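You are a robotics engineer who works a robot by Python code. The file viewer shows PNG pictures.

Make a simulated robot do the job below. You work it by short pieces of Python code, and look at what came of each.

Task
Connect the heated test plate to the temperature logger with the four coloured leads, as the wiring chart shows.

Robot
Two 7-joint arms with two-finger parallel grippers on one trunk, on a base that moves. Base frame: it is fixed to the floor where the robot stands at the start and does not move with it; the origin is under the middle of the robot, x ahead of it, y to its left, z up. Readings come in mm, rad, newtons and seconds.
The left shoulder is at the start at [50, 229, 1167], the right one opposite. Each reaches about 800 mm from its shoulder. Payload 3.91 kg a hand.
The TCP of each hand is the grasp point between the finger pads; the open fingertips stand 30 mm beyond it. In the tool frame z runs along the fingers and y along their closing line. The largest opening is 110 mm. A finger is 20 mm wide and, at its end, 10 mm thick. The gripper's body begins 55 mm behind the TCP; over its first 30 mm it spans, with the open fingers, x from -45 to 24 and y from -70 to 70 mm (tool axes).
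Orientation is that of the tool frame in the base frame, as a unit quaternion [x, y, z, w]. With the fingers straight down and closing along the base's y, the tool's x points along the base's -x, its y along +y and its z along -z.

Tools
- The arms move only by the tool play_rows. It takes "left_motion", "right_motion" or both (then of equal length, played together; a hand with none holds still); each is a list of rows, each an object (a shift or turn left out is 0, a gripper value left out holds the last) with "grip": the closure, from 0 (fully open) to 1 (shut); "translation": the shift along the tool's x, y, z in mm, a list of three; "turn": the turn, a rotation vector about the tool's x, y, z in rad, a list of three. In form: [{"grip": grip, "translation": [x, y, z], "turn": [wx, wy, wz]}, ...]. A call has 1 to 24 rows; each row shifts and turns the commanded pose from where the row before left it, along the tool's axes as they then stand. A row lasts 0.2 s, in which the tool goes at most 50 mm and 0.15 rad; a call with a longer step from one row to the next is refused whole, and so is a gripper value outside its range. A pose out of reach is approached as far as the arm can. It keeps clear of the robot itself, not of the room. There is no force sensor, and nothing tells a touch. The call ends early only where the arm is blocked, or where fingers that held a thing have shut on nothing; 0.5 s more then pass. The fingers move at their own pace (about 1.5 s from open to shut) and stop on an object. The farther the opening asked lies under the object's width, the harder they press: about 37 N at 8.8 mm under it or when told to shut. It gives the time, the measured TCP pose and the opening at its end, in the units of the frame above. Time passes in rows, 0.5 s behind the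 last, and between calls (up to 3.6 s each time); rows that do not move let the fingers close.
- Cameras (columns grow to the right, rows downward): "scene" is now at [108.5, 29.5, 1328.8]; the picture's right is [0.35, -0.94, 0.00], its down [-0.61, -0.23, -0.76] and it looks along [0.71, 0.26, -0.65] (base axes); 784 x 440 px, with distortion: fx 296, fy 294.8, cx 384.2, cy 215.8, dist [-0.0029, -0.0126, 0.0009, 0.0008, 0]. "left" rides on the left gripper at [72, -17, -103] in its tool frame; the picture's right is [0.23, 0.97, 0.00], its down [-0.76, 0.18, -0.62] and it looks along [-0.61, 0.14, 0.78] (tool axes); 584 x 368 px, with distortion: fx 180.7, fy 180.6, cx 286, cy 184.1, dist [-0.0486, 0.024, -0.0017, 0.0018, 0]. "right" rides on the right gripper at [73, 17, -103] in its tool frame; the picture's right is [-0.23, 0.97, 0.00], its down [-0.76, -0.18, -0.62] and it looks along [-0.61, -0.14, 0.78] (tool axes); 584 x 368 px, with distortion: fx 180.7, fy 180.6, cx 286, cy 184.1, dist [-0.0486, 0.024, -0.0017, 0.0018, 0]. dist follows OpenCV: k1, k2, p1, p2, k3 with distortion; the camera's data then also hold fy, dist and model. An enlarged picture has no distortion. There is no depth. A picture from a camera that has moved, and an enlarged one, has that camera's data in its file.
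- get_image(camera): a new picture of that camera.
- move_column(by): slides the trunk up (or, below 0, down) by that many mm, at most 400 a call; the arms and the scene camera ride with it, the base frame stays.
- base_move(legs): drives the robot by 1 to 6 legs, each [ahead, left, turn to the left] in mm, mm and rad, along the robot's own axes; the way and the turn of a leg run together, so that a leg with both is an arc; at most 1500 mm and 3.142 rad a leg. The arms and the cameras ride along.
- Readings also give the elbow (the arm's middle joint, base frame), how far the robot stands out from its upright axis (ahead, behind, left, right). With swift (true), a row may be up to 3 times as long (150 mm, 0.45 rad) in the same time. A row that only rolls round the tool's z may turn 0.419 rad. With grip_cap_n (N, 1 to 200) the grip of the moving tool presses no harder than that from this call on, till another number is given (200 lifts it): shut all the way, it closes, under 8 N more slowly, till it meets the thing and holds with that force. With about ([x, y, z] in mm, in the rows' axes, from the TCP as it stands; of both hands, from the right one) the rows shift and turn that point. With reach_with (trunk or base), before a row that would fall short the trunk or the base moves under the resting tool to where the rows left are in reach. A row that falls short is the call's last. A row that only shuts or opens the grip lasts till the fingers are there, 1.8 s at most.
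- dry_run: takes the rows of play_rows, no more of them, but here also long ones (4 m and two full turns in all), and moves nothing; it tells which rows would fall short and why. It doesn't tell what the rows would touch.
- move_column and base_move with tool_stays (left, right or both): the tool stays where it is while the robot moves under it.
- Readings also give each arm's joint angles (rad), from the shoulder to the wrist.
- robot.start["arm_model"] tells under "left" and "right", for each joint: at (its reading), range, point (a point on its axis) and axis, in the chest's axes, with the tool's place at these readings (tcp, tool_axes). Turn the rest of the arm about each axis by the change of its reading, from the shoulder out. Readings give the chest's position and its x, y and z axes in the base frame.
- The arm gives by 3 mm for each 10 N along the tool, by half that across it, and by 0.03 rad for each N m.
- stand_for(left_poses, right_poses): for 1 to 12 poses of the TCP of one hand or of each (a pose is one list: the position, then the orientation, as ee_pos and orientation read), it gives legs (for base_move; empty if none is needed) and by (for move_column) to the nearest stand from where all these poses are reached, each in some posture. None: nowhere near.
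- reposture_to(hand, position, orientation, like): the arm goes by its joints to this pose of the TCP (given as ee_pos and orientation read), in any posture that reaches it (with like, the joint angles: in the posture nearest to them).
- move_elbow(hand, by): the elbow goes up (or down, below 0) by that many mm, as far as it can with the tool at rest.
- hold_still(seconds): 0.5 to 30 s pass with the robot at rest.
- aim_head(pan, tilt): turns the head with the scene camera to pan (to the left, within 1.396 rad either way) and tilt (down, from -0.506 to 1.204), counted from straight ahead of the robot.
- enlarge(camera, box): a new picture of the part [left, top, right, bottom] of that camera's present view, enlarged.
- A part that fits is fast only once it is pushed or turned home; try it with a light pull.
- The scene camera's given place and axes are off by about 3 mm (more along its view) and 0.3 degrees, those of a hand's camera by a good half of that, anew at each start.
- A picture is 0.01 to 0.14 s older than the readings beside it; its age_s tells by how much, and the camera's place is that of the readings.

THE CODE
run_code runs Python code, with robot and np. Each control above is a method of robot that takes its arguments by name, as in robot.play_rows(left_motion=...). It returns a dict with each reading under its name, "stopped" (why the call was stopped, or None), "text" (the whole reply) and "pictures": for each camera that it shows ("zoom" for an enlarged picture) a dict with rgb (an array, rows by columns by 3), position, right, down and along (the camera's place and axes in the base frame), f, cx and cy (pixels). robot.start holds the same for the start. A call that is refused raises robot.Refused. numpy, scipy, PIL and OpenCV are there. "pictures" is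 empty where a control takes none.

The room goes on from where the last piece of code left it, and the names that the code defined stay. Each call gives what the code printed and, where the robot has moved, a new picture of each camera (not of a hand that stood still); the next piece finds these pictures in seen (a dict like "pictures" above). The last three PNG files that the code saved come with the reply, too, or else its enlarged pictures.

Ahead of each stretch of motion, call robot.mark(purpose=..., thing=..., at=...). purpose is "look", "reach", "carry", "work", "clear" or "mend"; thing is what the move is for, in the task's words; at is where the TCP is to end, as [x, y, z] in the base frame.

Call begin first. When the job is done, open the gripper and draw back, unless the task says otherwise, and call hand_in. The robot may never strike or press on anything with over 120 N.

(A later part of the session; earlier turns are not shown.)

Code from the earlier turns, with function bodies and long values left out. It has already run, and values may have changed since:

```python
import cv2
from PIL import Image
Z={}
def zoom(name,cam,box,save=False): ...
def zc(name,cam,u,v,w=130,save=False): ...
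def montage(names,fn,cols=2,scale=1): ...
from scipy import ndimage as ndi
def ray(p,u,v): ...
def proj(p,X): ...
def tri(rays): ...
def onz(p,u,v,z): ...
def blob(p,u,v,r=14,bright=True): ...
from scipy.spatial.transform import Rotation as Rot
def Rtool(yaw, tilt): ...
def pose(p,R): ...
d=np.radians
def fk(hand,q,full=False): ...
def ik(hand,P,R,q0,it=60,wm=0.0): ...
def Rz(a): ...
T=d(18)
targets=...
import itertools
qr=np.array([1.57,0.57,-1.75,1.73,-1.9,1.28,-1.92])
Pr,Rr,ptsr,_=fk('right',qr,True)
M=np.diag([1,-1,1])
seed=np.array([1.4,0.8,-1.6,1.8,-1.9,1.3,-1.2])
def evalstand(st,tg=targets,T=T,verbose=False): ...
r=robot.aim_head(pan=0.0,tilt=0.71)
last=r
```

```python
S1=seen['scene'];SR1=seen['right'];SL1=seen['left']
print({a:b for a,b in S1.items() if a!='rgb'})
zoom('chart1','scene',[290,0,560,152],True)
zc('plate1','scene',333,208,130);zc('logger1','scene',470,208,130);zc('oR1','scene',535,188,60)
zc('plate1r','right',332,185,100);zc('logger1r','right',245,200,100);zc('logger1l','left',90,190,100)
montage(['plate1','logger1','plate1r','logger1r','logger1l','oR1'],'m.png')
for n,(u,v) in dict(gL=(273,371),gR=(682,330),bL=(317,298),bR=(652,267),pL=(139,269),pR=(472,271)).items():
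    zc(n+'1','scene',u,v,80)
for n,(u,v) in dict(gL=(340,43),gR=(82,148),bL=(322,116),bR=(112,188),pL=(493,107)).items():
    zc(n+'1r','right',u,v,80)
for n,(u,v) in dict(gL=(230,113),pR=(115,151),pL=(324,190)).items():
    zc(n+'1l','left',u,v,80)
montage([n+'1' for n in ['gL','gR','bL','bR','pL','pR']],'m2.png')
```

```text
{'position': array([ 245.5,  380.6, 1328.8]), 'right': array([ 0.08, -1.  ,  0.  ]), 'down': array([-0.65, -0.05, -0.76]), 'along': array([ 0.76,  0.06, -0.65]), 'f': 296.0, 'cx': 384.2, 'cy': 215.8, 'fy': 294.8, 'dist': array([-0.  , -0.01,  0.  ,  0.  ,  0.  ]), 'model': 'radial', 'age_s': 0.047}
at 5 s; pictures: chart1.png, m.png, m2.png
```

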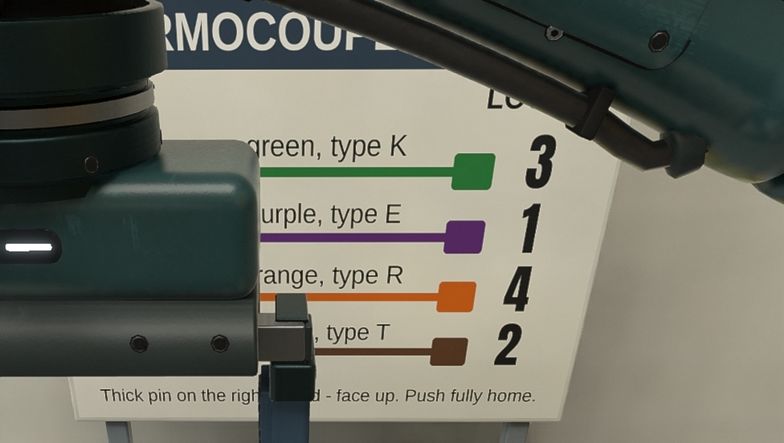

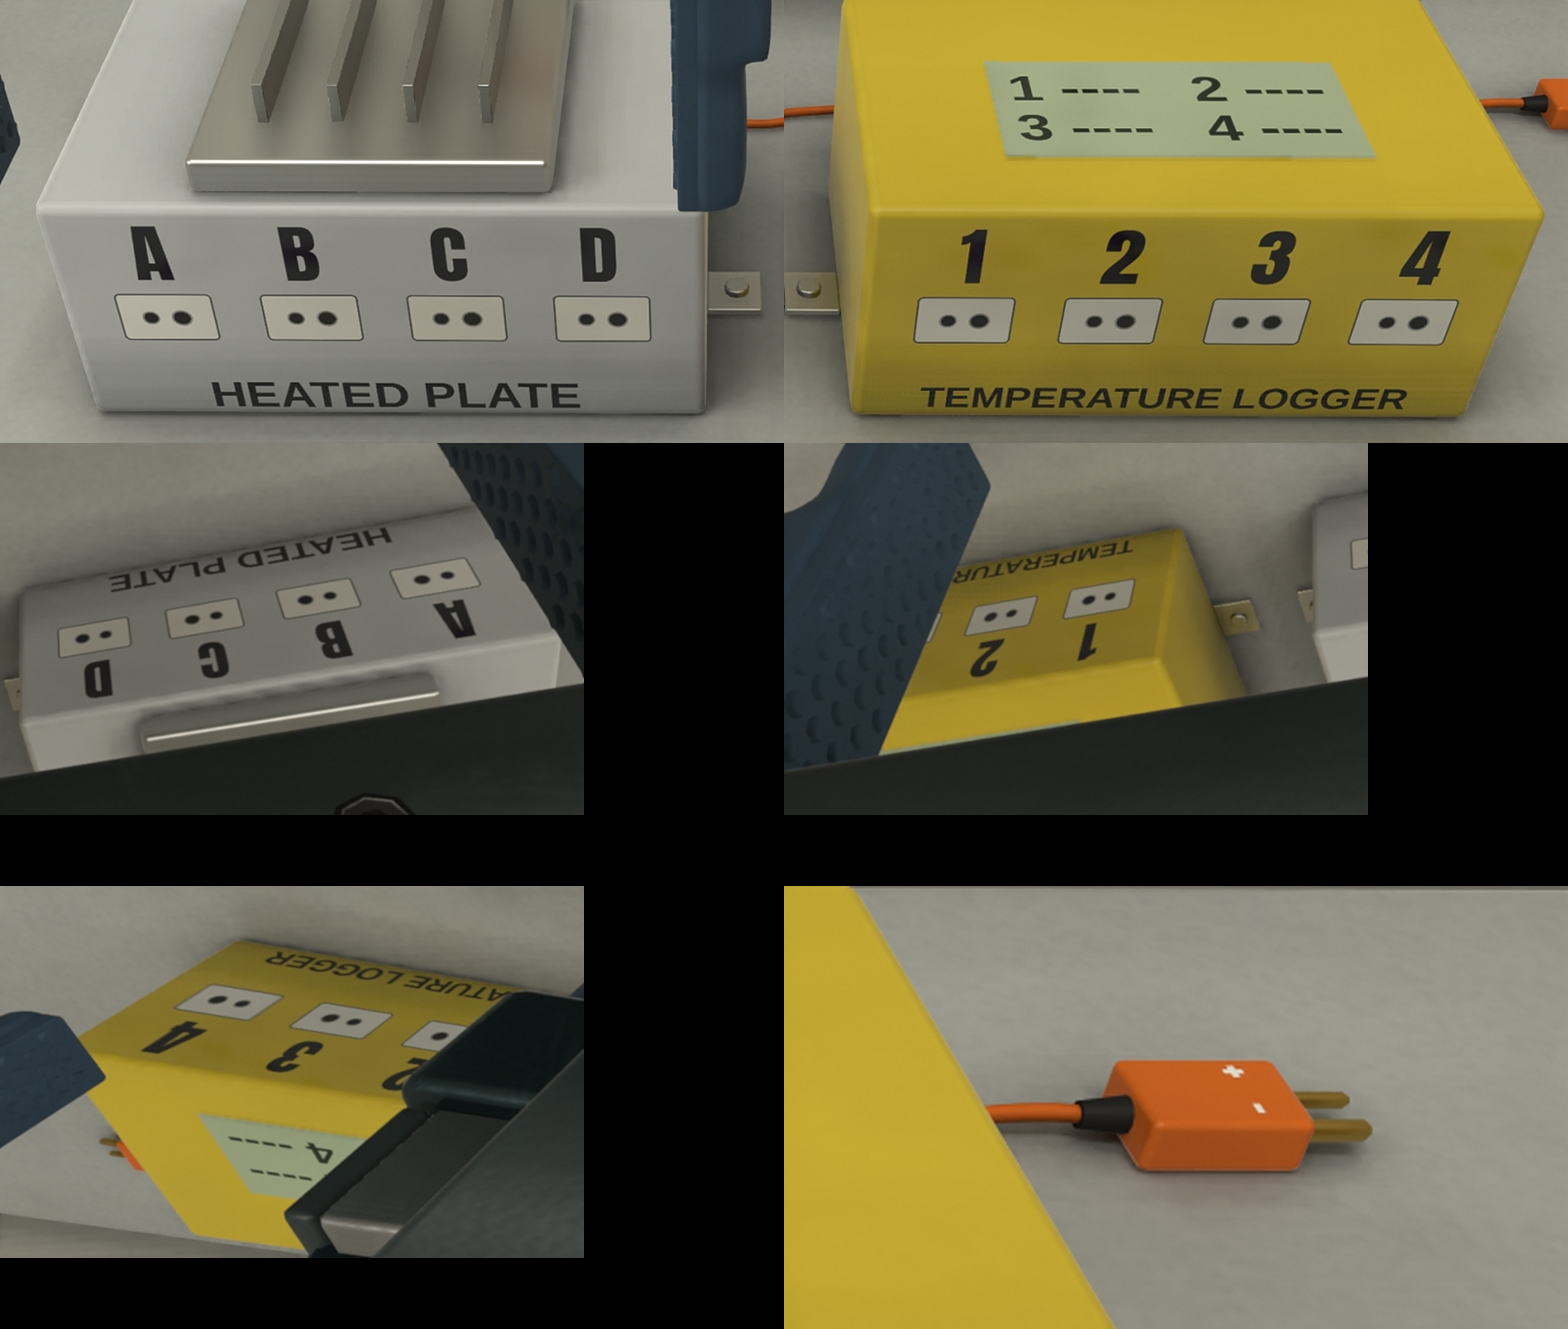

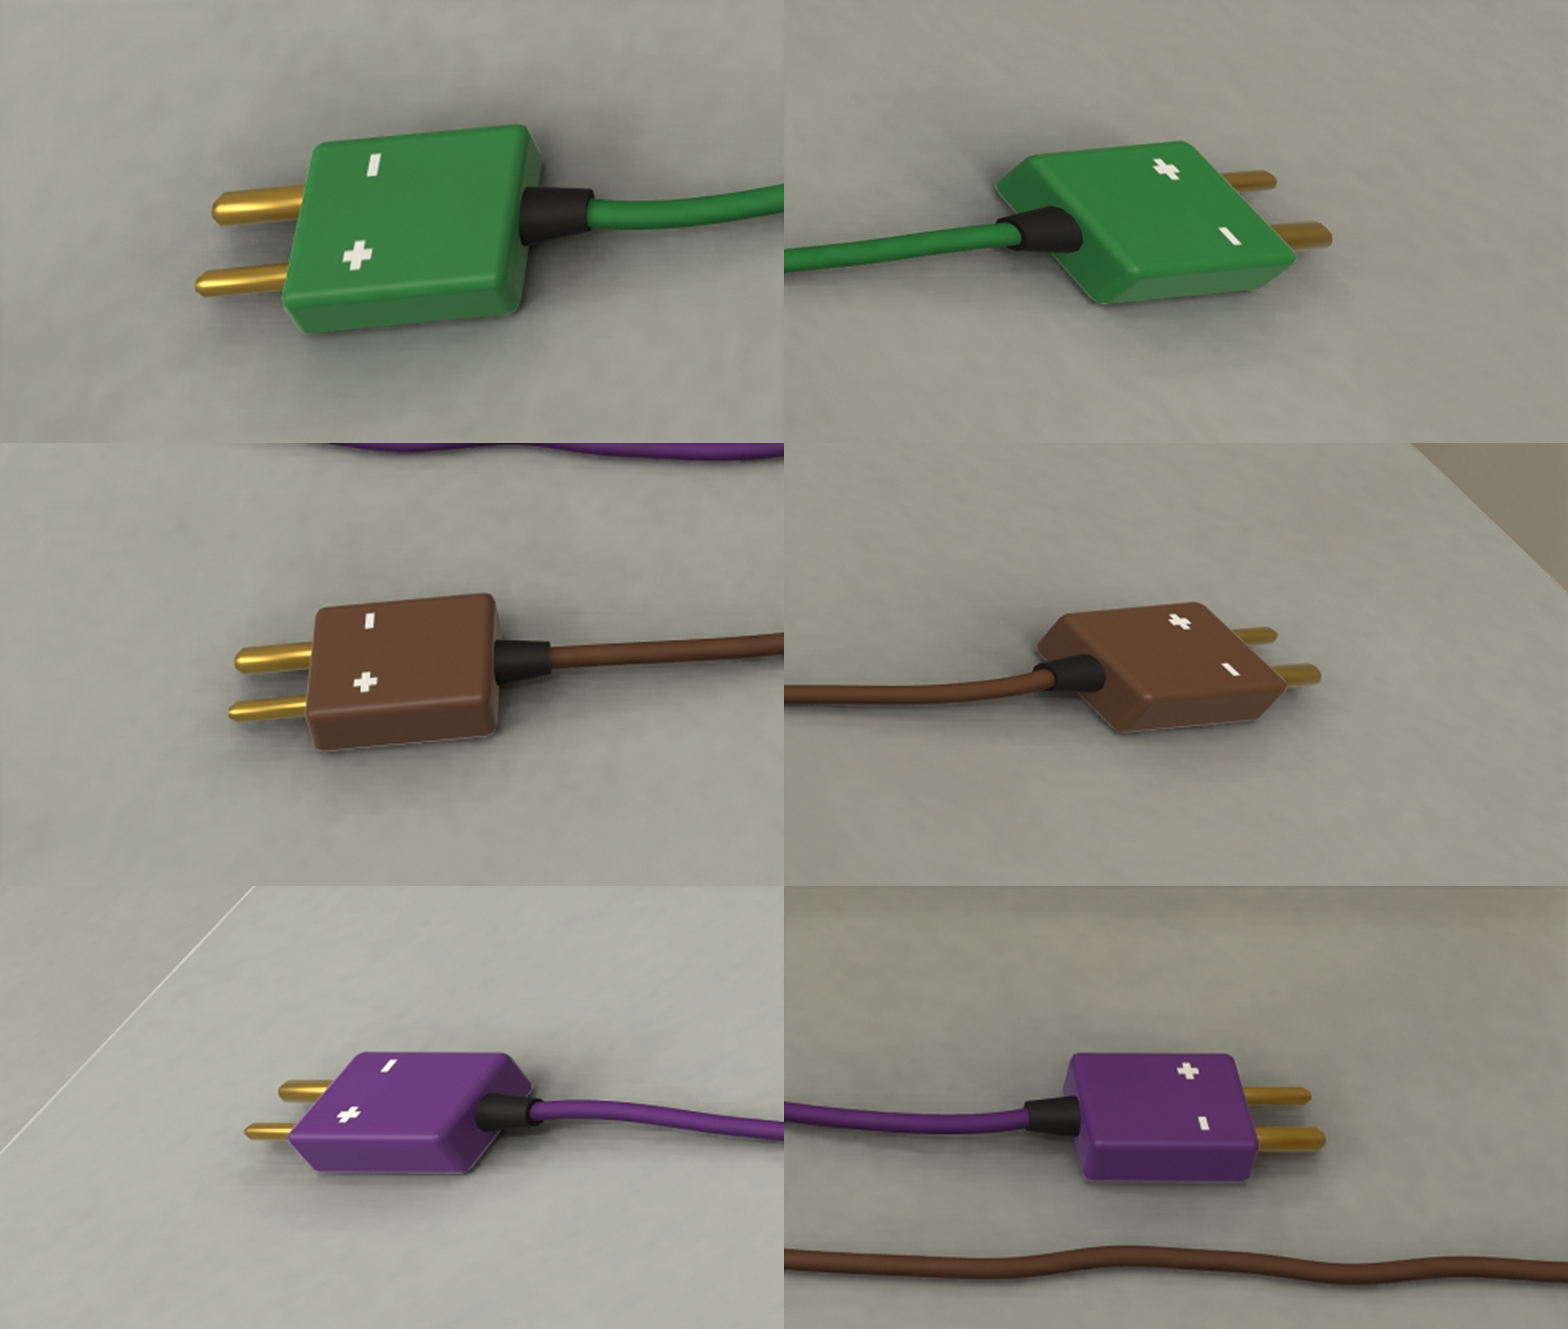

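```python
def blobs(p,kind):
    im=p['rgb'].astype(np.float32)
    g=im.min(2) if kind=='w' else im.mean(2)
    return g
def refine(p,u,v,r,bright):
    # weighted centroid of the blob nearest to (u,v)
    im=p['rgb'].astype(float);g=im.min(2) if bright else -im.mean(2)
    H,W=g.shape;r=int(r);u0=int(round(u));v0=int(round(v))
    a,b,c,e=max(0,v0-r),min(H,v0+r+1),max(0,u0-r),min(W,u0+r+1)
    s=ndi.gaussian_filter(g[a:b,c:e],0.6)
    if s.size<9: return None
    hi=s.max();lo=np.percentile(s,35)
    if hi-lo<30:return None
    L,n=ndi.label(s>(hi+lo)/2)
    cs=[ndi.center_of_mass(L==k) for k in range(1,n+1)]
    k=int(np.argmin([np.hypot(x[0]+a-v,x[1]+c-u) for x in cs]))+1
    m=L==k
    if m[0].any() or m[-1].any() or m[:,0].any() or m[:,-1].any():return None
    w=np.clip((s-(lo+0.3*(hi-lo)))/(0.4*(hi-lo)),0,1)*ndi.binary_dilation(m,iterations=1)
    cy,cx=ndi.center_of_mass(w)
    return c+cx,a+cy,m.sum()
OBS=[] # (cam, shot, picname, feature, u, v)
def addholes(cam,shot,pic,lst,r):
    for f,u,v in lst:
        o=refine(Z[pic],u,v,r,False)
        if o is None: print('fail',pic,f);continue
        OBS.append((cam,shot,pic,f,o[0],o[1]))
def hl(names,pts): return [(n+s,)+tuple(p) for (n,s),p in zip(itertools.product(names,'+-'),pts)]
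addholes('scene',0,'plate',hl('ABCD',[(167,223),(191,227),(280,241),(305,244),(396,258),(421,262),(515,277),(541,281)]),14)
addholes('scene',0,'logger',hl('134',[(135,244),(164,248),(405,286),(434,291),(545,309),(576,313)]),15)
addholes('scene',1,'plate1',hl('ABCD',[(151,317),(182,318),(296,318),(327,318),(441,319),(472,319),(587,319),(618,320)]),15)
addholes('scene',1,'logger1',hl('1234',[(163,321),(195,321),(310,321),(341,322),(456,322),(487,322),(603,323),(634,323)]),15)
addholes('right',1,'plate1r',hl('ABCD',[(447,132),(422,136),(330,152),(306,157),(216,172),(192,176),(105,191),(82,195)]),12)
addholes('right',1,'logger1r',hl('12',[(326,153),(305,157),(227,170),(206,174)]),11)
addholes('left',1,'logger1l',hl('34',[(353,136),(330,132),(242,117),(217,113)]),13)
addholes('right',0,'plate_r',hl('ABC',[(349,82),(330,86),(256,100),(237,104),(166,119),(148,123)]),11)
for f in sorted(set(o[3] for o in OBS)):
    X,e=tri([ray(Z[o[2]],o[4],o[5]) for o in OBS if o[3]==f]) if sum(o[3]==f for o in OBS)>1 else (None,[])
    print(f,X,np.array(e))
man={'gL':[('gL',341,217,388,163),('gL1',357,255,374,165)],'gR':[('gR',400,163,418,236),('gR1',382,169,446,236)],
'bL':[('bL',360,213,393,171),('bL1',365,239,369,178)],'bR':[('bR',401,171,420,225),('bR1',395,179,446,226)],
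'pL':[('pL',344,205,391,176),('pL1',348,228,389,180)],'pR':[('pR',404,187,385,230),('pR1',403,185,419,237)],'oR':[('oR',491,193,491,218),('oR1',448,185,475,222)]}
MK={}
for n,l in man.items():
    for sh,(pic,a,b,c,e) in enumerate(l):
        for s,(u,v) in zip('+-',[(a,b),(c,e)]):
            o=refine(Z[pic],u,v,22 if n!='oR' else 16,True);OBS.append(('scene',sh,pic,n+s,o[0],o[1]))
    for s in '+-':
        X,e=tri([ray(Z[o[2]],o[4],o[5]) for o in OBS if o[3]==n+s]);MK[n+s]=X;print(n+s,X,np.array(e))
montage([n+'1r' for n in ['gL','gR','bL','bR','pL']]+[n+'1l' for n in ['gL','pR','pL']],'m2.png',3)
```

```text
1+ [727.05 317.67 896.69] [0.31 1.11 0.84]
1- [727.82 306.51 896.77] [0.31 1.11 0.84]
2+ [734.76 263.64 892.87] [0.72 0.72]
2- [735.53 252.39 892.95] [0.74 0.74]
3+ [731.02 212.71 899.6 ] [0.18 0.79 0.77]
3- [731.87 201.62 899.61] [0.17 0.8  0.79]
4+ [735.06 160.81 899.66] [0.17 0.77 0.83]
4- [735.9  149.71 899.69] [0.17 0.77 0.85]
A+ [701.44 617.89 899.11] [2.41 1.15 1.34 2.49]
A- [702.29 606.81 899.11] [2.38 1.14 1.31 2.48]
B+ [705.51 566.05 899.05] [2.27 1.17 1.26 2.44]
B- [706.36 554.97 899.06] [2.24 1.19 1.25 2.42]
C+ [709.51 514.18 899.  ] [2.13 1.22 1.2  2.37]
C- [710.36 503.09 899.  ] [2.09 1.22 1.18 2.35]
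D+ [716.96 462.5  895.75] [0.27 0.91 0.67]
D- [717.72 451.3  895.84] [0.27 0.91 0.67]
gL+ [410.46 567.18 859.98] [0.21 0.21]
gL- [423.79 569.74 859.92] [0.18 0.18]
gR+ [ 541.08 -104.49  865.15] [0.12 0.12]
gR- [ 527.82 -106.99  865.26] [0.11 0.11]
bL+ [543.44 533.87 859.96] [0.08 0.08]
bL- [556.68 536.59 859.92] [0.09 0.09]
bR+ [ 683.01 -135.66  864.66] [0.16 0.16]
bR- [ 669.81 -138.38  864.73] [0.16 0.16]
pL+ [583.35 921.9  855.5 ] [0.07 0.07]
pL- [596.88 923.   855.48] [0.05 0.05]
pR+ [642.77 234.39 862.44] [0.13 0.13]
pR- [629.31 233.23 862.5 ] [0.12 0.12]
oR+ [951.85  10.8  862.49] [0.16 0.16]
oR- [938.3    9.68 862.62] [0.15 0.15]
at 5 s; pictures: m2.png
```

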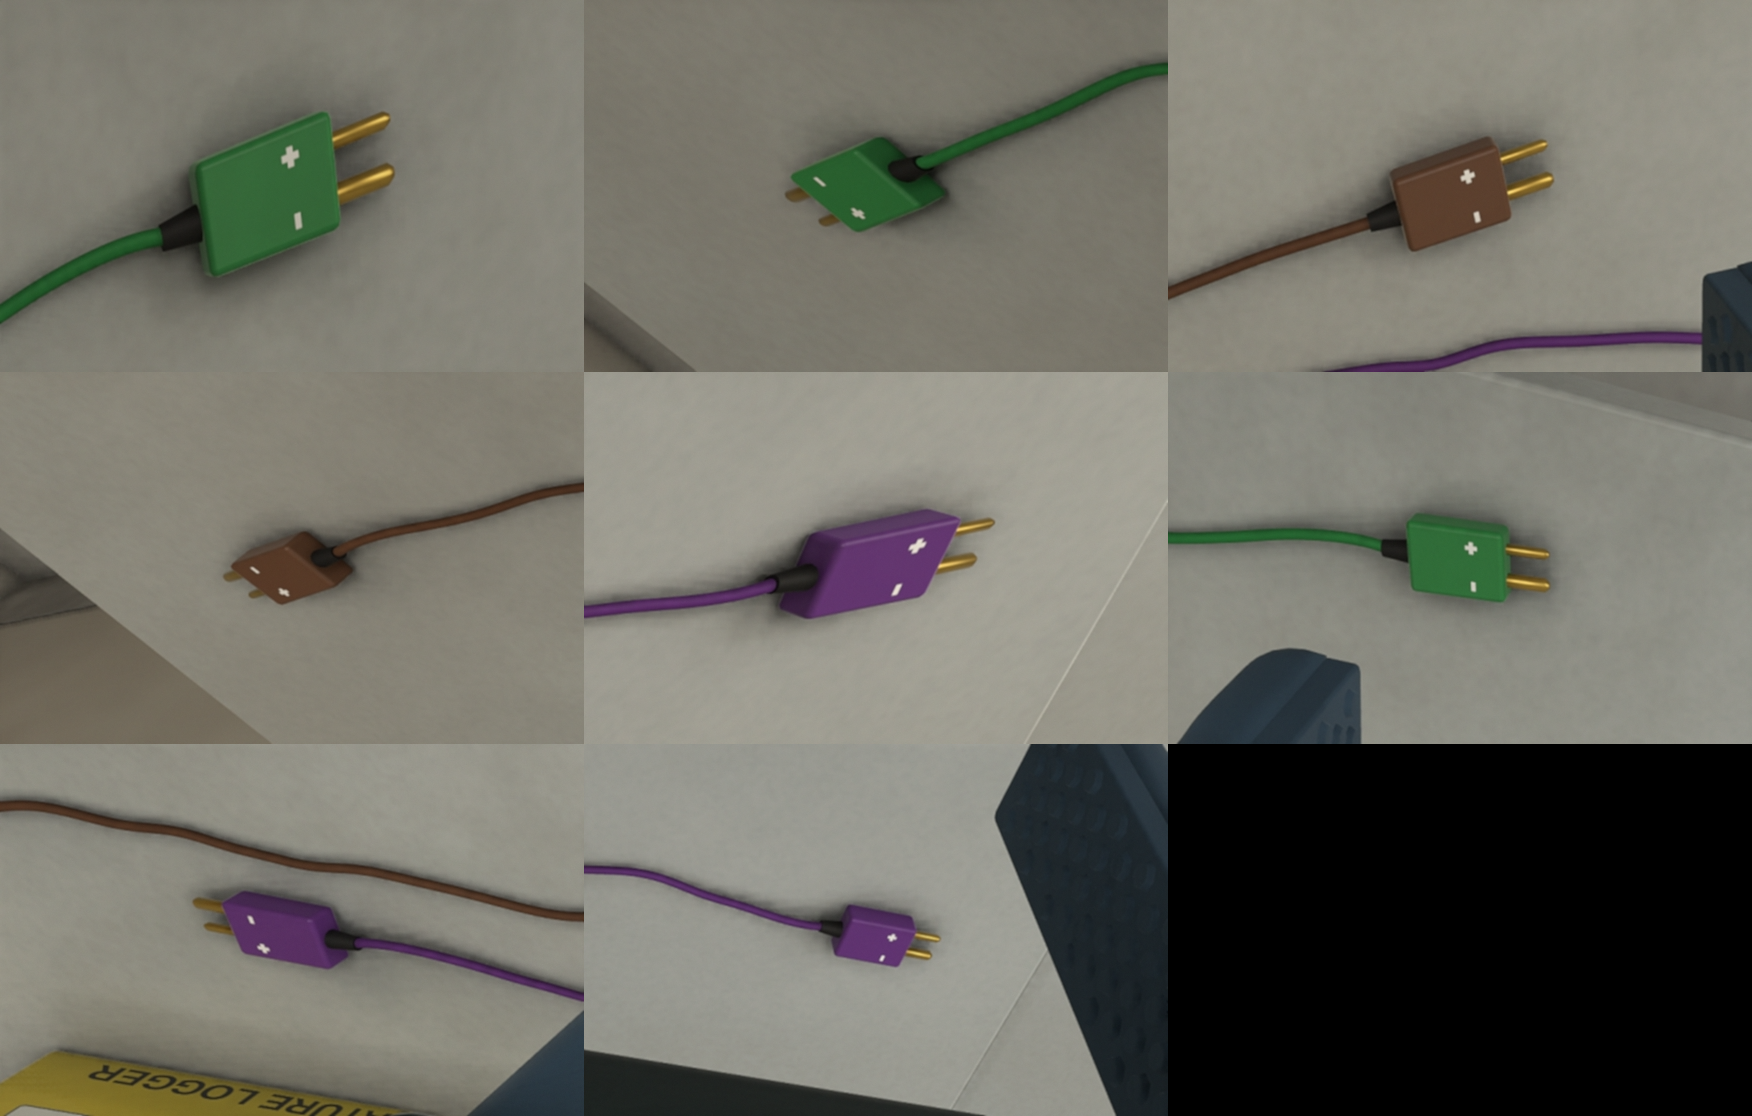

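```python
from scipy.optimize import least_squares
man2=[('right',0,'gL_r','gL',453,164,427,227,20),('right',0,'gR_r','gR',284,221,263,191,10),('right',0,'bL_r','bL',337,175,326,216,14),('right',0,'bR_r','bR',289,219,271,198,8),
('left',0,'gR_l','gR',285,212,269,183,9),('left',0,'bL_l','bL',313,184,308,206,7),
('right',1,'gL1r','gL',290,157,298,221,17),('right',1,'gR1r','gR',274,213,235,182,11),('right',1,'bL1r','bL',299,177,309,217,11),('right',1,'bR1r','bR',283,220,254,198,8),('right',1,'pL1r','pL',333,174,313,218,13),
('left',1,'gL1l','gL',303,176,305,215,11),('left',1,'pR1l','pR',263,204,251,176,10),('left',1,'pL1l','pL',308,194,298,214,7)]
for cam,sh,pic,n,a,b,c,e,rr in man2:
    for s,(u,v) in zip('+-',[(a,b),(c,e)]):
        o=refine(Z[pic],u,v,rr if s=='+' else rr*0.8,True)
        if o is None: print('fail',pic,s);continue
        OBS.append((cam,sh,pic,n+s,o[0],o[1]))
CAMS=['scene','left','right']
def camRT(p):
    R=np.stack([p['right'],p['down'],p['along']],1).astype(float)
    U,_,V=np.linalg.svd(R);return U@V,np.array(p['position'],float)
def rv(w): return cv2.Rodrigues(np.array(w,float))[0]
PAR={'box':np.array([702.,612,0.08,899,52,11.1,302,0]),'plug':np.array([863.,13.5])}
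for c in CAMS: PAR['m_'+c]=np.zeros(6)
for n in man:
    a,b=MK[n+'+'],MK[n+'-'];m=(a+b)/2;v=a-b
    PAR['P_'+n]=np.array([m[0],m[1],np.arctan2(v[1],v[0])-np.pi/2])
def sock(n,P=None):
    P=P or PAR
    x,y,yaw,z,pitch,gap,off,dx=P['box']
    l=np.array([-np.sin(yaw),np.cos(yaw),0]);f=np.array([np.cos(yaw),np.sin(yaw),0])
    if n in 'ABCD': return np.array([x,y,z])-l*pitch*'ABCD'.index(n)
    return np.array([x,y,z])-l*(off+pitch*'1234'.index(n))+f*dx
def feat(f,P):
    n,s=f[:-1],(1 if f[-1]=='+' else -1)
    if len(n)==1:
        yaw=P['box'][2];return sock(n,P)+s*P['box'][5]/2*np.array([-np.sin(yaw),np.cos(yaw),0])
    x,y,yaw=P['P_'+n];return np.array([x,y,P['plug'][0]])+s*P['plug'][1]/2*np.array([-np.sin(yaw),np.cos(yaw),0])
def corr(p,cam,shot=None,P=None):
    P=P or PAR
    R,t=camRT(p);m=P['m_'+cam].copy()
    if shot is not None: m=m+P.get(f's_{cam}_{shot}',0)
    return R@rv(m[3:]),t+R@m[:3]
def cpic(p,cam,shot=None):
    R,t=corr(p,cam,shot);q=dict(p);q.update(position=t,right=R[:,0],down=R[:,1],along=R[:,2]);return q
def BA(verbose=True):
    for o in OBS: PAR.setdefault(f's_{o[0]}_{o[1]}',np.zeros(6))
    keys=list(PAR);sz=np.cumsum([0]+[len(PAR[k]) for k in keys])
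    un=lambda x:{k:x[sz[i]:sz[i+1]] for i,k in enumerate(keys)}
    shots=sorted(set((o[0],str(o[1])) for o in OBS));feats=sorted(set(o[3] for o in OBS))
    si=np.array([shots.index((o[0],str(o[1]))) for o in OBS]);fi=np.array([feats.index(o[3]) for o in OBS])
    base={}
    for o in OBS: base.setdefault((o[0],str(o[1])),camRT(Z[o[2]]))
    xy=np.array([[(o[4]-Z[o[2]]['cx'])/Z[o[2]]['f'],(o[5]-Z[o[2]]['cy'])/Z[o[2]]['f']] for o in OBS])
    sg=np.array([0.0002 if o[0]=='scene' else 0.0004 for o in OBS])
    def res(x):
        P=un(x);Rs=[];ts=[];pr=[]
        for c,s in shots:
            R,t=base[(c,s)];e=P[f's_{c}_{s}'];m=P['m_'+c]+e
            Rs.append(R@rv(m[3:]));ts.append(t+R@m[:3]);pr+= [e[:3]/0.4,e[3:]/0.001]
        Rs=np.array(Rs);ts=np.array(ts);F=np.array([feat(f,P) for f in feats])
        c=np.einsum('nij,ni->nj',Rs[si],F[fi]-ts[si])
        r=(c[:,:2]/c[:,2:]-xy)/sg[:,None]
        for cm in CAMS:
            k=1 if cm=='scene' else 0.6
            pr+=[P['m_'+cm][:3]/(3*k),P['m_'+cm][3:]/(0.005*k)]
        pr.append(P['box'][7:]/1.0)
        return np.concatenate([r.ravel()]+pr)
    x0=np.concatenate([PAR[k] for k in keys])
    s=least_squares(res,x0,x_scale='jac',loss='soft_l1',f_scale=2.5,max_nfev=30)
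    PAR.update({k:v.copy() for k,v in un(s.x).items()})
    sd=un(np.sqrt(np.diag(np.linalg.pinv(s.jac.T@s.jac))))
    r=s.fun[:2*len(OBS)].reshape(-1,2)
    if verbose:
        print('rms',np.sqrt((r**2).mean()),'bad',[(OBS[i][2],OBS[i][3],r[i]) for i in np.where(np.abs(r).max(1)>4)[0]])
        for k in keys:
            sc=np.array([1,1,1,1e3,1e3,1e3]) if k[0] in 'ms' else (np.array([1,1,57.296]) if k[0]=='P' else (np.array([1,1,57.296,1,1,1,1,1]) if k=='box' else 1))
            if verbose==True or k[0] not in 'sP': print(k,PAR[k]*sc,'+-',sd[k]*sc)
BA()
```

```text
rms 0.29555652038477004 bad []
box [703.1  611.95   4.27 899.33  52.05  11.12 300.24  -0.05] +- [1.21 1.17 0.07 1.35 0.06 0.05 0.34 0.18]
plug [862.43  13.47] +- [1.36 0.05]
m_scene [ 0.8   2.06  1.66  4.18 -2.56  2.01] +- [1.13 1.26 1.19 0.84 1.02 0.97]
m_left [ 1.45  1.44 -1.12  0.1   1.78 -0.63] +- [1.17 1.32 1.2  1.63 0.98 1.08]
m_right [-0.51 -0.1   0.93 -1.46 -1.71  0.46] +- [1.09 1.2  1.19 0.93 0.9  1.06]
P_gL [ 417.35  567.93 -259.19] +- [1.16 1.12 0.32]
P_gR [ 536.49 -104.3   -79.14] +- [1.18 1.17 0.42]
P_bL [ 549.68  535.09 -258.35] +- [1.17 1.12 0.4 ]
P_bR [ 678.32 -135.47  -78.3 ] +- [1.24 1.19 0.51]
P_pL [ 586.91  916.23 -265.02] +- [1.33 1.33 0.5 ]
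P_pR [636.93 235.37 -85.05] +- [1.16 1.09 0.51]
P_oR [945.87  12.2  -85.04] +- [1.4  1.21 0.72]
s_scene_0 [-0.08  0.03 -0.05  0.08  0.01  0.07] +- [0.36 0.34 0.33 0.73 0.72 0.71]
s_scene_1 [ 0.1   0.    0.08  0.08 -0.11  0.01] +- [0.36 0.33 0.33 0.73 0.72 0.71]
s_right_1 [-0.07 -0.12 -0.41  0.15  0.08 -0.74] +- [0.36 0.35 0.36 0.79 0.75 0.75]
s_left_1 [-0.03  0.24  0.13 -0.74  0.03  0.47] +- [0.38 0.39 0.35 0.86 0.79 0.75]
s_right_0 [ 0.04  0.12  0.47 -0.31 -0.27  0.8 ] +- [0.36 0.35 0.36 0.79 0.76 0.75]
s_left_0 [ 0.1  -0.16 -0.19  0.76  0.16 -0.55] +- [0.38 0.38 0.35 0.87 0.8  0.75]
at 5 s; pictures: none, as the robot has not moved
```

```python
def plugframe(n):
    x,y,yaw=PAR['P_'+n];return Rz(yaw),np.array([x,y,PAR['plug'][0]])
def greenmask(p):
    im=p['rgb'].astype(float);g=(im[...,1]-im[...,0])/(im[...,1]+im[...,0]+10)
    m=ndi.gaussian_filter(g,0.7)>0.17
    m=ndi.binary_opening(m,iterations=1)
    return m
angs=np.linspace(0,2*np.pi,48,endpoint=False);DIRS=np.stack([np.cos(angs),np.sin(angs)],1)
sph=np.array([[np.cos(a)*np.cos(b),np.sin(a)*np.cos(b),np.sin(b)] for a in np.linspace(0,np.pi/2,7) for b in np.linspace(0,np.pi/2,7)])
def rbox(f,b,W,H,r):
    # origin at marks' middle on top face; front at +f, back at -b
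    out=[]
    for sx,sy,sz in itertools.product([1,-1],repeat=3):
        c=np.array([(f-r) if sx>0 else -(b-r),sy*(W/2-r),-r if sz>0 else -(H-r)])
        out.append(c+r*sph*np.array([sx,sy,sz]))
    return np.vstack(out)
data=[]
for pic,n,cam,sh in [('gL','gL','scene',0),('gR','gR','scene',0),('gL1','gL','scene',1),('gR1','gR','scene',1),('gL1r','gL','right',1),('gL_r','gL','right',0),('gL1l','gL','left',1),('gR1r','gR','right',1)]:
    p=cpic(Z[pic],cam,sh);R,t=plugframe(n)
    L,_=ndi.label(greenmask(p));c=proj(p,t+R@np.array([-8,0,0]))[0].astype(int)
    vv,uu=np.nonzero(L==L[c[1],c[0]]);data.append((p,R,t,(np.stack([uu,vv],1)@DIRS.T).max(0)))
def rs(x):
    B=rbox(*x[:5])+[0,0,x[6]]
    return np.concatenate([(proj(p,B@R.T+t)@DIRS.T).max(0)+x[5]-h for p,R,t,h in data])
s=least_squares(rs,[8,26,25,13,2,0,0],loss='soft_l1');print(s.x,np.sqrt((s.fun**2).mean()))
# pin tips
for pic,n,cam,sh,pts in [('gL1','gL','scene',1,[(195,286),(212,210),(593,211)]),('gL1r','gL','right',1,[(390,117),(394,172),(161,238)]),('gL1l','gL','left',1,[(382,183),(382,215)]),('pR1','pR','scene',1,[(528,210),(542,254)])]:
    p=cpic(Z[pic],cam,sh);R,t=plugframe(n)
    print(pic,[R.T@(onz(p,u,v,t[2]-s.x[3]/2)-t) for u,v in pts])
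```

```text
[11.25 22.64 25.03 13.32  2.05 -1.84 -0.47] 2.2298470535190145
gL1 [array([26.28,  5.99, -6.66]), array([26.24, -5.3 , -6.66]), array([-33.66,   1.22,  -6.66])]
gL1r [array([26.48,  5.59, -6.66]), array([26.29, -5.74, -6.66]), array([-32.91,   0.71,  -6.66])]
gL1l [array([26.59,  5.57, -6.66]), array([26.27, -5.92, -6.66])]
pR1 [array([26.58,  5.29, -6.66]), array([26.43, -6.03, -6.66])]
at 5 s; pictures: none, as the robot has not moved
```

```python
from scipy.interpolate import BSpline
from scipy.spatial.transform import Slerp
ST={'last':last}
def cur(h):
    r=ST['last'];return np.array(r[h+'_ee_pos'],float),Rot.from_quat(r[h+'_orientation']).as_matrix()
def Rt(yaw,tilt,roll=0.):
    f=np.array([np.cos(yaw),np.sin(yaw),0]);return rv(f*roll)@Rtool(yaw,tilt)
RD=Rtool(0,0)
def ytr(R):
    a=Rot.from_matrix(R@RD.T).as_euler('ZXY');return np.array([a[0],-a[2],a[1]])
def W(p,R,op=None): return np.r_[p,ytr(R),np.nan if op is None else op]
OPEN={'left':110.,'right':110.}
def curve(h,wps,n=400):
    p,R=cur(h);C=np.array([W(p,R,OPEN[h])]+list(wps),float)
    for i in range(1,len(C)):
        if np.isnan(C[i,6]):C[i,6]=C[i-1,6]
    k=min(2,len(C)-1);m=len(C)
    t=np.r_[[0]*k,np.linspace(0,1,m-k+1),[1]*k]
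    return BSpline(t,C,k)(np.linspace(0,1,n))
def plan(paths,v=40.,w=0.14,ramp=2.0,nmin=1,sync=False):
    cs={h:curve(h,wp) for h,wp in paths.items()};Ls={}
    for h,c in cs.items():
        Rs=Rot.from_matrix(np.array([Rt(*x[3:6]) for x in c]))
        da=(Rs[:-1].inv()*Rs[1:]).magnitude();dp=np.linalg.norm(np.diff(c[:,:3],axis=0),axis=1)
        Ls[h]=np.maximum(np.maximum(dp/v,da/w),np.abs(np.diff(c[:,6]))/16)+1e-9
    if sync:
        m=np.max(list(Ls.values()),0);Ls={h:m for h in Ls}
    Ls={h:np.r_[0,np.cumsum(l)] for h,l in Ls.items()}
    N=max(nmin,int(np.ceil(max(l[-1] for l in Ls.values())+ramp)))
    tt=np.linspace(0,N,N*20+1);vel=np.clip(np.minimum(tt,N-tt)/max(ramp,1e-3),0,1);s=np.r_[0,np.cumsum((vel[1:]+vel[:-1])/2)];s=(s/s[-1])[::20]
    rows={};poses={}
    for h,c in cs.items():
        X=np.stack([np.interp(s*Ls[h][-1],Ls[h],c[:,j]) for j in range(7)],1);poses[h]=X;out=[]
        chg=np.ptp(X[:,6])>0.5
        for a,b in zip(X[:-1],X[1:]):
            Ra=Rt(*a[3:6]);row={'translation':[float(x) for x in Ra.T@(b[:3]-a[:3])],'turn':[float(x) for x in Rot.from_matrix(Ra.T@Rt(*b[3:6])).as_rotvec()]}
            if chg: row['grip']=float(np.clip(1-b[6]/110,0,1))
            out.append(row)
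        rows[h+'_motion']=out
    ST['poses']=poses
    return rows
def show(r=None):
    r=r or ST['last']
    print('t',r['clock'],'stopped:',r['stopped'],'chest',r['chest position'])
    for h in('left','right'):
        print(' ',h,r[h+'_ee_pos'],np.degrees(ytr(Rot.from_quat(r[h+'_orientation']).as_matrix())),'open',r[h+'_grip_width'],'q',r[h+'_joint angles'],'elbow',r[h+'_elbow'])
def play(rows,**kw):
    n=len(next(iter(rows.values())))
    for i in range(0,n,24):
        part={k:v[i:i+24] for k,v in rows.items()}
        r=robot.play_rows(**part,**kw);ST['last']=r
        for k,v in part.items():
            for row in v:
                if 'grip' in row: OPEN[k.split('_')[0]]=110*(1-row['grip'])
        if r['stopped']:print(r['text']);break
    extra=[l for l in r['text'].split('\n') if l.split(':')[0] not in r]
    if extra:print(extra)
    show(r);return r
def dry(rows): print(robot.dry_run(**{k:v[:24] for k,v in rows.items()})['text'])
UP=np.array([0,0,1.])
def fwd(yaw): return np.array([np.cos(yaw),np.sin(yaw),0])
def wrap(a): return (a+np.pi)%(2*np.pi)-np.pi
def plugc(n):
    x,y,yaw=PAR['P_'+n];return np.array([x,y,PAR['plug'][0]-6.9])-5.8*fwd(yaw),wrap(yaw)
def grasp(c,yaw,tilt=T,back=1.5,clear=2.0):
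    R=Rt(yaw,tilt);tip=c-back*fwd(yaw)+UP*(-6.5+clear+10*abs(np.sin(tilt)))
    return tip-30*R[:,2],R
c,yaw=plugc('pR');g,Rg=grasp(c,yaw);print(c,g)
rows=plan({'right':[W(g+UP*130,Rt(yaw+0.15,T),42),W(g+UP*35,Rg,42)]})
print(len(rows['right_motion']));dry(rows)
```

```text
[636.43 241.15 855.53] [635.5  251.88 882.65]
14
every row is in reach
at 5 s; pictures: scene
```

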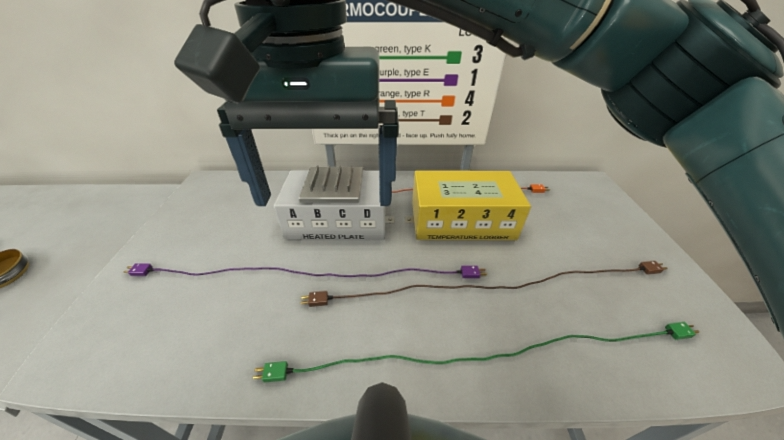

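```python
L3=lambda p:[float(x) for x in p]
robot.mark(purpose="reach",thing="purple lead, logger-end plug",at=L3(g))
play(rows);print(g+UP*35)
def snap(name,cam,X,w=100):
    full=robot.get_image(camera=cam)['pictures'][cam]
    u,v=proj(cpic(full,cam),X)[0]
    Wd,Hd=(784,440) if cam=='scene' else (584,368)
    h=w*Hd/Wd
    return zc(name,cam,np.clip(u,w/2,Wd-w/2),np.clip(v,h/2+0.5,Hd-h/2-0.5),w)
p=snap('pR2r','right',c,100);Image.fromarray(p['rgb']).save('a.png')
zoom('chart2','scene',[270,0,540,152],True)
```

```text
t 8.1 stopped: None chest [132.0, 370.5, 1168.0]
  left [307.3, 678.6, 1230.3] [4.7  0.   0.11] open 110.0 q [0.436, 2.11, 0.429, 2.246, -0.585, 1.834, -2.327] elbow [89.1, 860.0, 1324.3]
  right [635.9, 251.6, 917.9] [-84.8   18.09   0.16] open 41.8 q [1.663, 0.442, -1.923, 1.546, -1.628, 1.539, -0.476] elbow [496.3, 57.8, 1188.9]
[635.5  251.88 917.65]
at 8 s; pictures: scene, right, a.png, chart2.png
```

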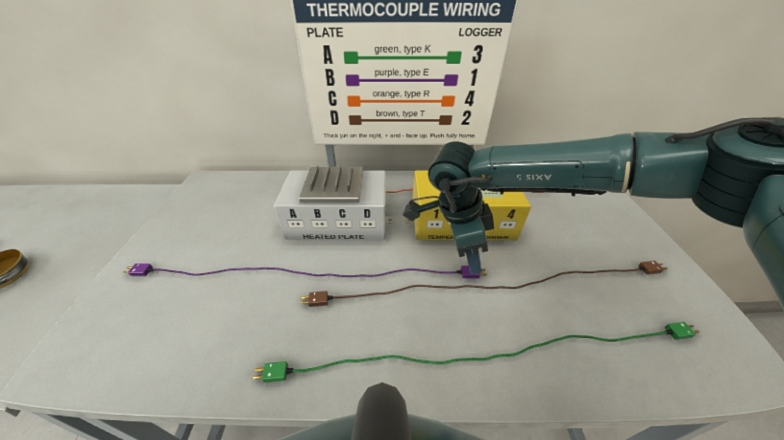

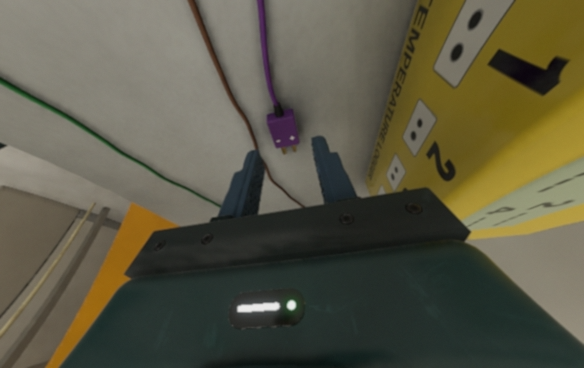

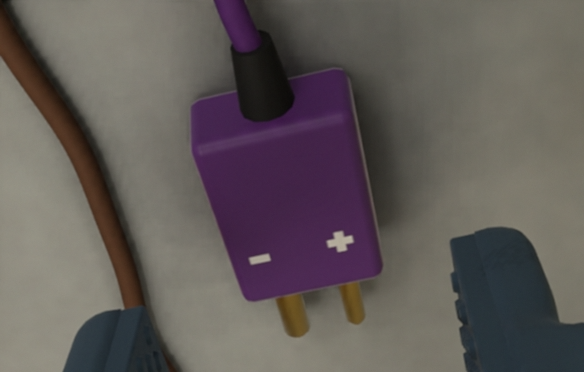

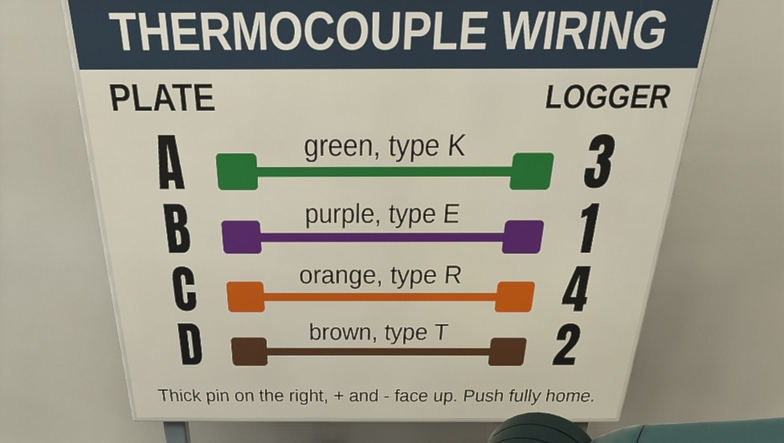

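```python
def observe(cam,shot,names,w=None,add=True,tol=2.5):
    ims=[]
    for n in names:
        X=(feat(n+'+',PAR)+feat(n+'-',PAR))/2
        nm=f'{n}_{cam}_{shot}';p=snap(nm,cam,X,w or (100 if cam!='scene' else 90));q=cpic(p,cam)
        uv=proj(q,[feat(n+'+',PAR),feat(n+'-',PAR)]);sep=np.linalg.norm(uv[0]-uv[1]);im=p['rgb'].copy()
        ppm=p['f']/((X-q['position'])@q['along'])
        for s,(u,v) in zip('+-',uv):
            o=refine(p,u,v,max(sep*0.5,5.0*ppm),len(n)>1)
            if o is not None: o=refine(p,o[0],o[1],max(sep*0.48,4.2*ppm),len(n)>1)
            cv2.drawMarker(im,(int(round(u)),int(round(v))),(255,0,0),cv2.MARKER_CROSS,7,1)
            if o is None: print(n+s,'not found');continue
            e=np.array([o[0]-u,o[1]-v])/ppm
            print(n+s,e,end='; ')
            cv2.circle(im,(int(round(o[0])),int(round(o[1]))),3,(0,255,255),1)
            if add and np.linalg.norm(e)<tol:OBS.append((cam,shot,nm,n+s,o[0],o[1]))
        ims.append(im)
    print()
    return ims
ims=observe('right',2,['pR','1','2','3'])
montage(ims,'m.png');BA(2);print(plugc('pR'))
```

```text
pR+ [-0.65  0.91]; pR- [-0.67  0.93]; 1+ [-0.41  0.72]; 1- [-0.35  0.64]; 2+ [-0.47  0.92]; 2- [-0.42  0.8 ]; 3+ [-0.52  0.93]; 3- [-0.49  0.86]; 
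rms 0.3029107294420028 bad []
box [702.49 611.92   4.26 899.74  52.02  11.08 300.03  -0.03] +- [0.63 0.64 0.06 1.29 0.06 0.03 0.31 0.17]
plug [862.86  13.46] +- [1.3  0.04]
m_scene [ 0.51  2.1   1.46  4.17 -2.53  2.07] +- [0.62 1.15 0.83 0.82 1.02 0.95]
m_left [ 1.52  1.39 -1.37  0.21  1.86 -0.55] +- [0.76 1.21 0.95 1.58 0.97 1.06]
m_right [-0.43 -0.49  0.73 -1.42 -1.69  0.64] +- [0.49 0.96 0.92 0.8  0.86 0.99]
(array([635.83, 241.36, 855.96]), np.float64(-1.4837365682148054))
at 8 s; pictures: m.png
```

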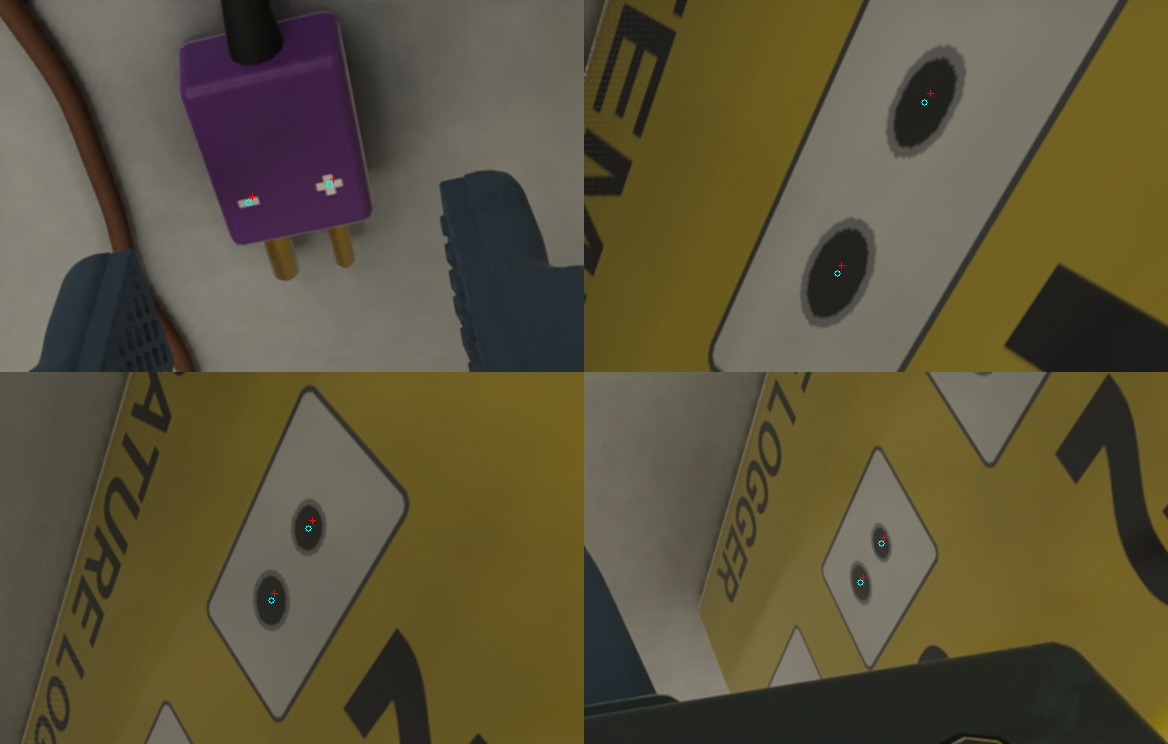

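```python
def overlay(p,cam,polys,shot=None,col=(255,0,0),scale=2):
    q=cpic(p,cam,shot);im=cv2.resize(p['rgb'],None,fx=scale,fy=scale,interpolation=cv2.INTER_CUBIC)
    for P in polys:
        uv=(proj(q,np.array(P))+0.5)*scale-0.5
        cv2.polylines(im,[(uv*16).round().astype(np.int32)],False,col,1,cv2.LINE_AA,4)
    return im
P,R=cur('right');o=ST['last']['right_grip_width']/2
polys=[[P+R@np.array(v) for v in [(10,s*o,0),(10,s*o,30),(-10,s*o,30),(-10,s*o,0)]] for s in(1,-1)]+[[P+R@np.array(v) for v in [(10,s*o,30),(10,s*(o+10),30),(-10,s*(o+10),30),(-10,s*o,30)]] for s in(1,-1)]
a=overlay(snap('t1','scene',P+20*R[:,2],70),'scene',polys,1,scale=1)
b=overlay(snap('t2','right',P+20*R[:,2],130),'right',polys,2,scale=2)
montage([a,b],'m.png',1)
c,yaw=plugc('pR');q=cpic(Z['pR2r'],'right',2)
print([Rz(yaw).T@(onz(q,u,v,851.5)-c) for u,v in [(8,45),(78,150),(105,220),(132,295)]])
```

```text
[array([-33.02, -33.37,  -4.46]), array([-13.79, -30.75,  -4.46]), array([  0.5 , -31.85,  -4.46]), array([ 18.2 , -33.55,  -4.46])]
at 8 s; pictures: m.png
```

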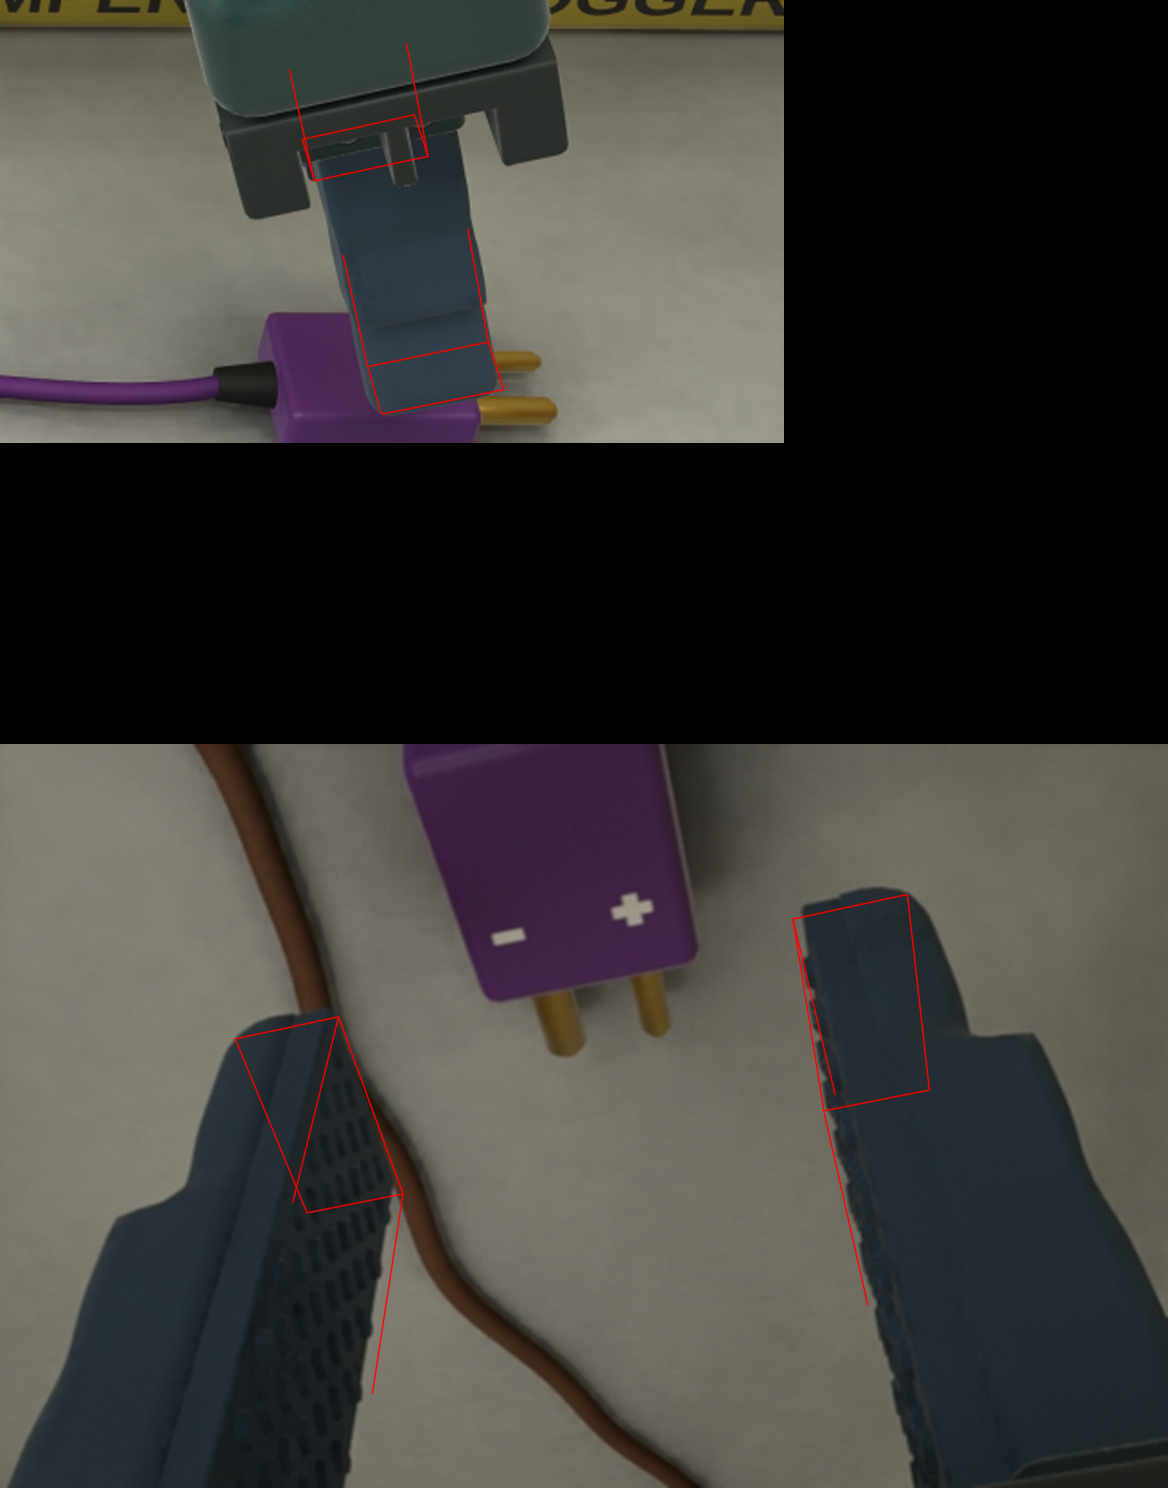

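```python
g,Rg=grasp(c,yaw)
play(plan({'right':[W(g+UP*22,Rg,33),W(g+UP*15,Rg,33),W(g,Rg,33)]},v=16,ramp=1.5));print(g)
ims=observe('right',3,['pR','2'])
play({'right_motion':[{'grip':1.0}]})
ims+=observe('right',4,['pR','2'],add=False)
montage(ims,'m.png')
```

```text
t 9.2 stopped: None chest [131.9, 370.5, 1168.0]
  left [307.2, 678.6, 1230.3] [4.7  0.   0.11] open 110.0 q [0.436, 2.11, 0.429, 2.246, -0.585, 1.834, -2.327] elbow [89.1, 860.0, 1324.3]
  right [633.9, 252.6, 881.6] [-85.21  18.15  -0.35] open 32.3 q [1.597, 0.419, -1.946, 1.508, -1.665, 1.492, -0.464] elbow [497.6, 61.9, 1169.7]
[634.89 252.09 883.09]
pR+ [-0.21 -0.98]; pR- [-0.07 -0.99]; 2+ [-1.53 -1.01]; 2- [-1.31 -1.01]; 
t 9.8 stopped: None chest [132.0, 370.5, 1168.0]
  left [307.3, 678.6, 1230.3] [4.7  0.   0.11] open 110.0 q [0.436, 2.11, 0.429, 2.246, -0.583, 1.834, -2.327] elbow [89.1, 860.0, 1324.3]
  right [633.9, 252.6, 881.6] [-85.21  18.15  -0.35] open 23.7 q [1.597, 0.421, -1.948, 1.51, -1.665, 1.492, -0.464] elbow [497.6, 61.9, 1169.7]
pR+ [-1.12 -0.7 ]; pR- [-0.92 -0.61]; 2+ [-1.63 -1.02]; 2- [-1.4  -1.02];
at 10 s; pictures: scene, right, m.png
```

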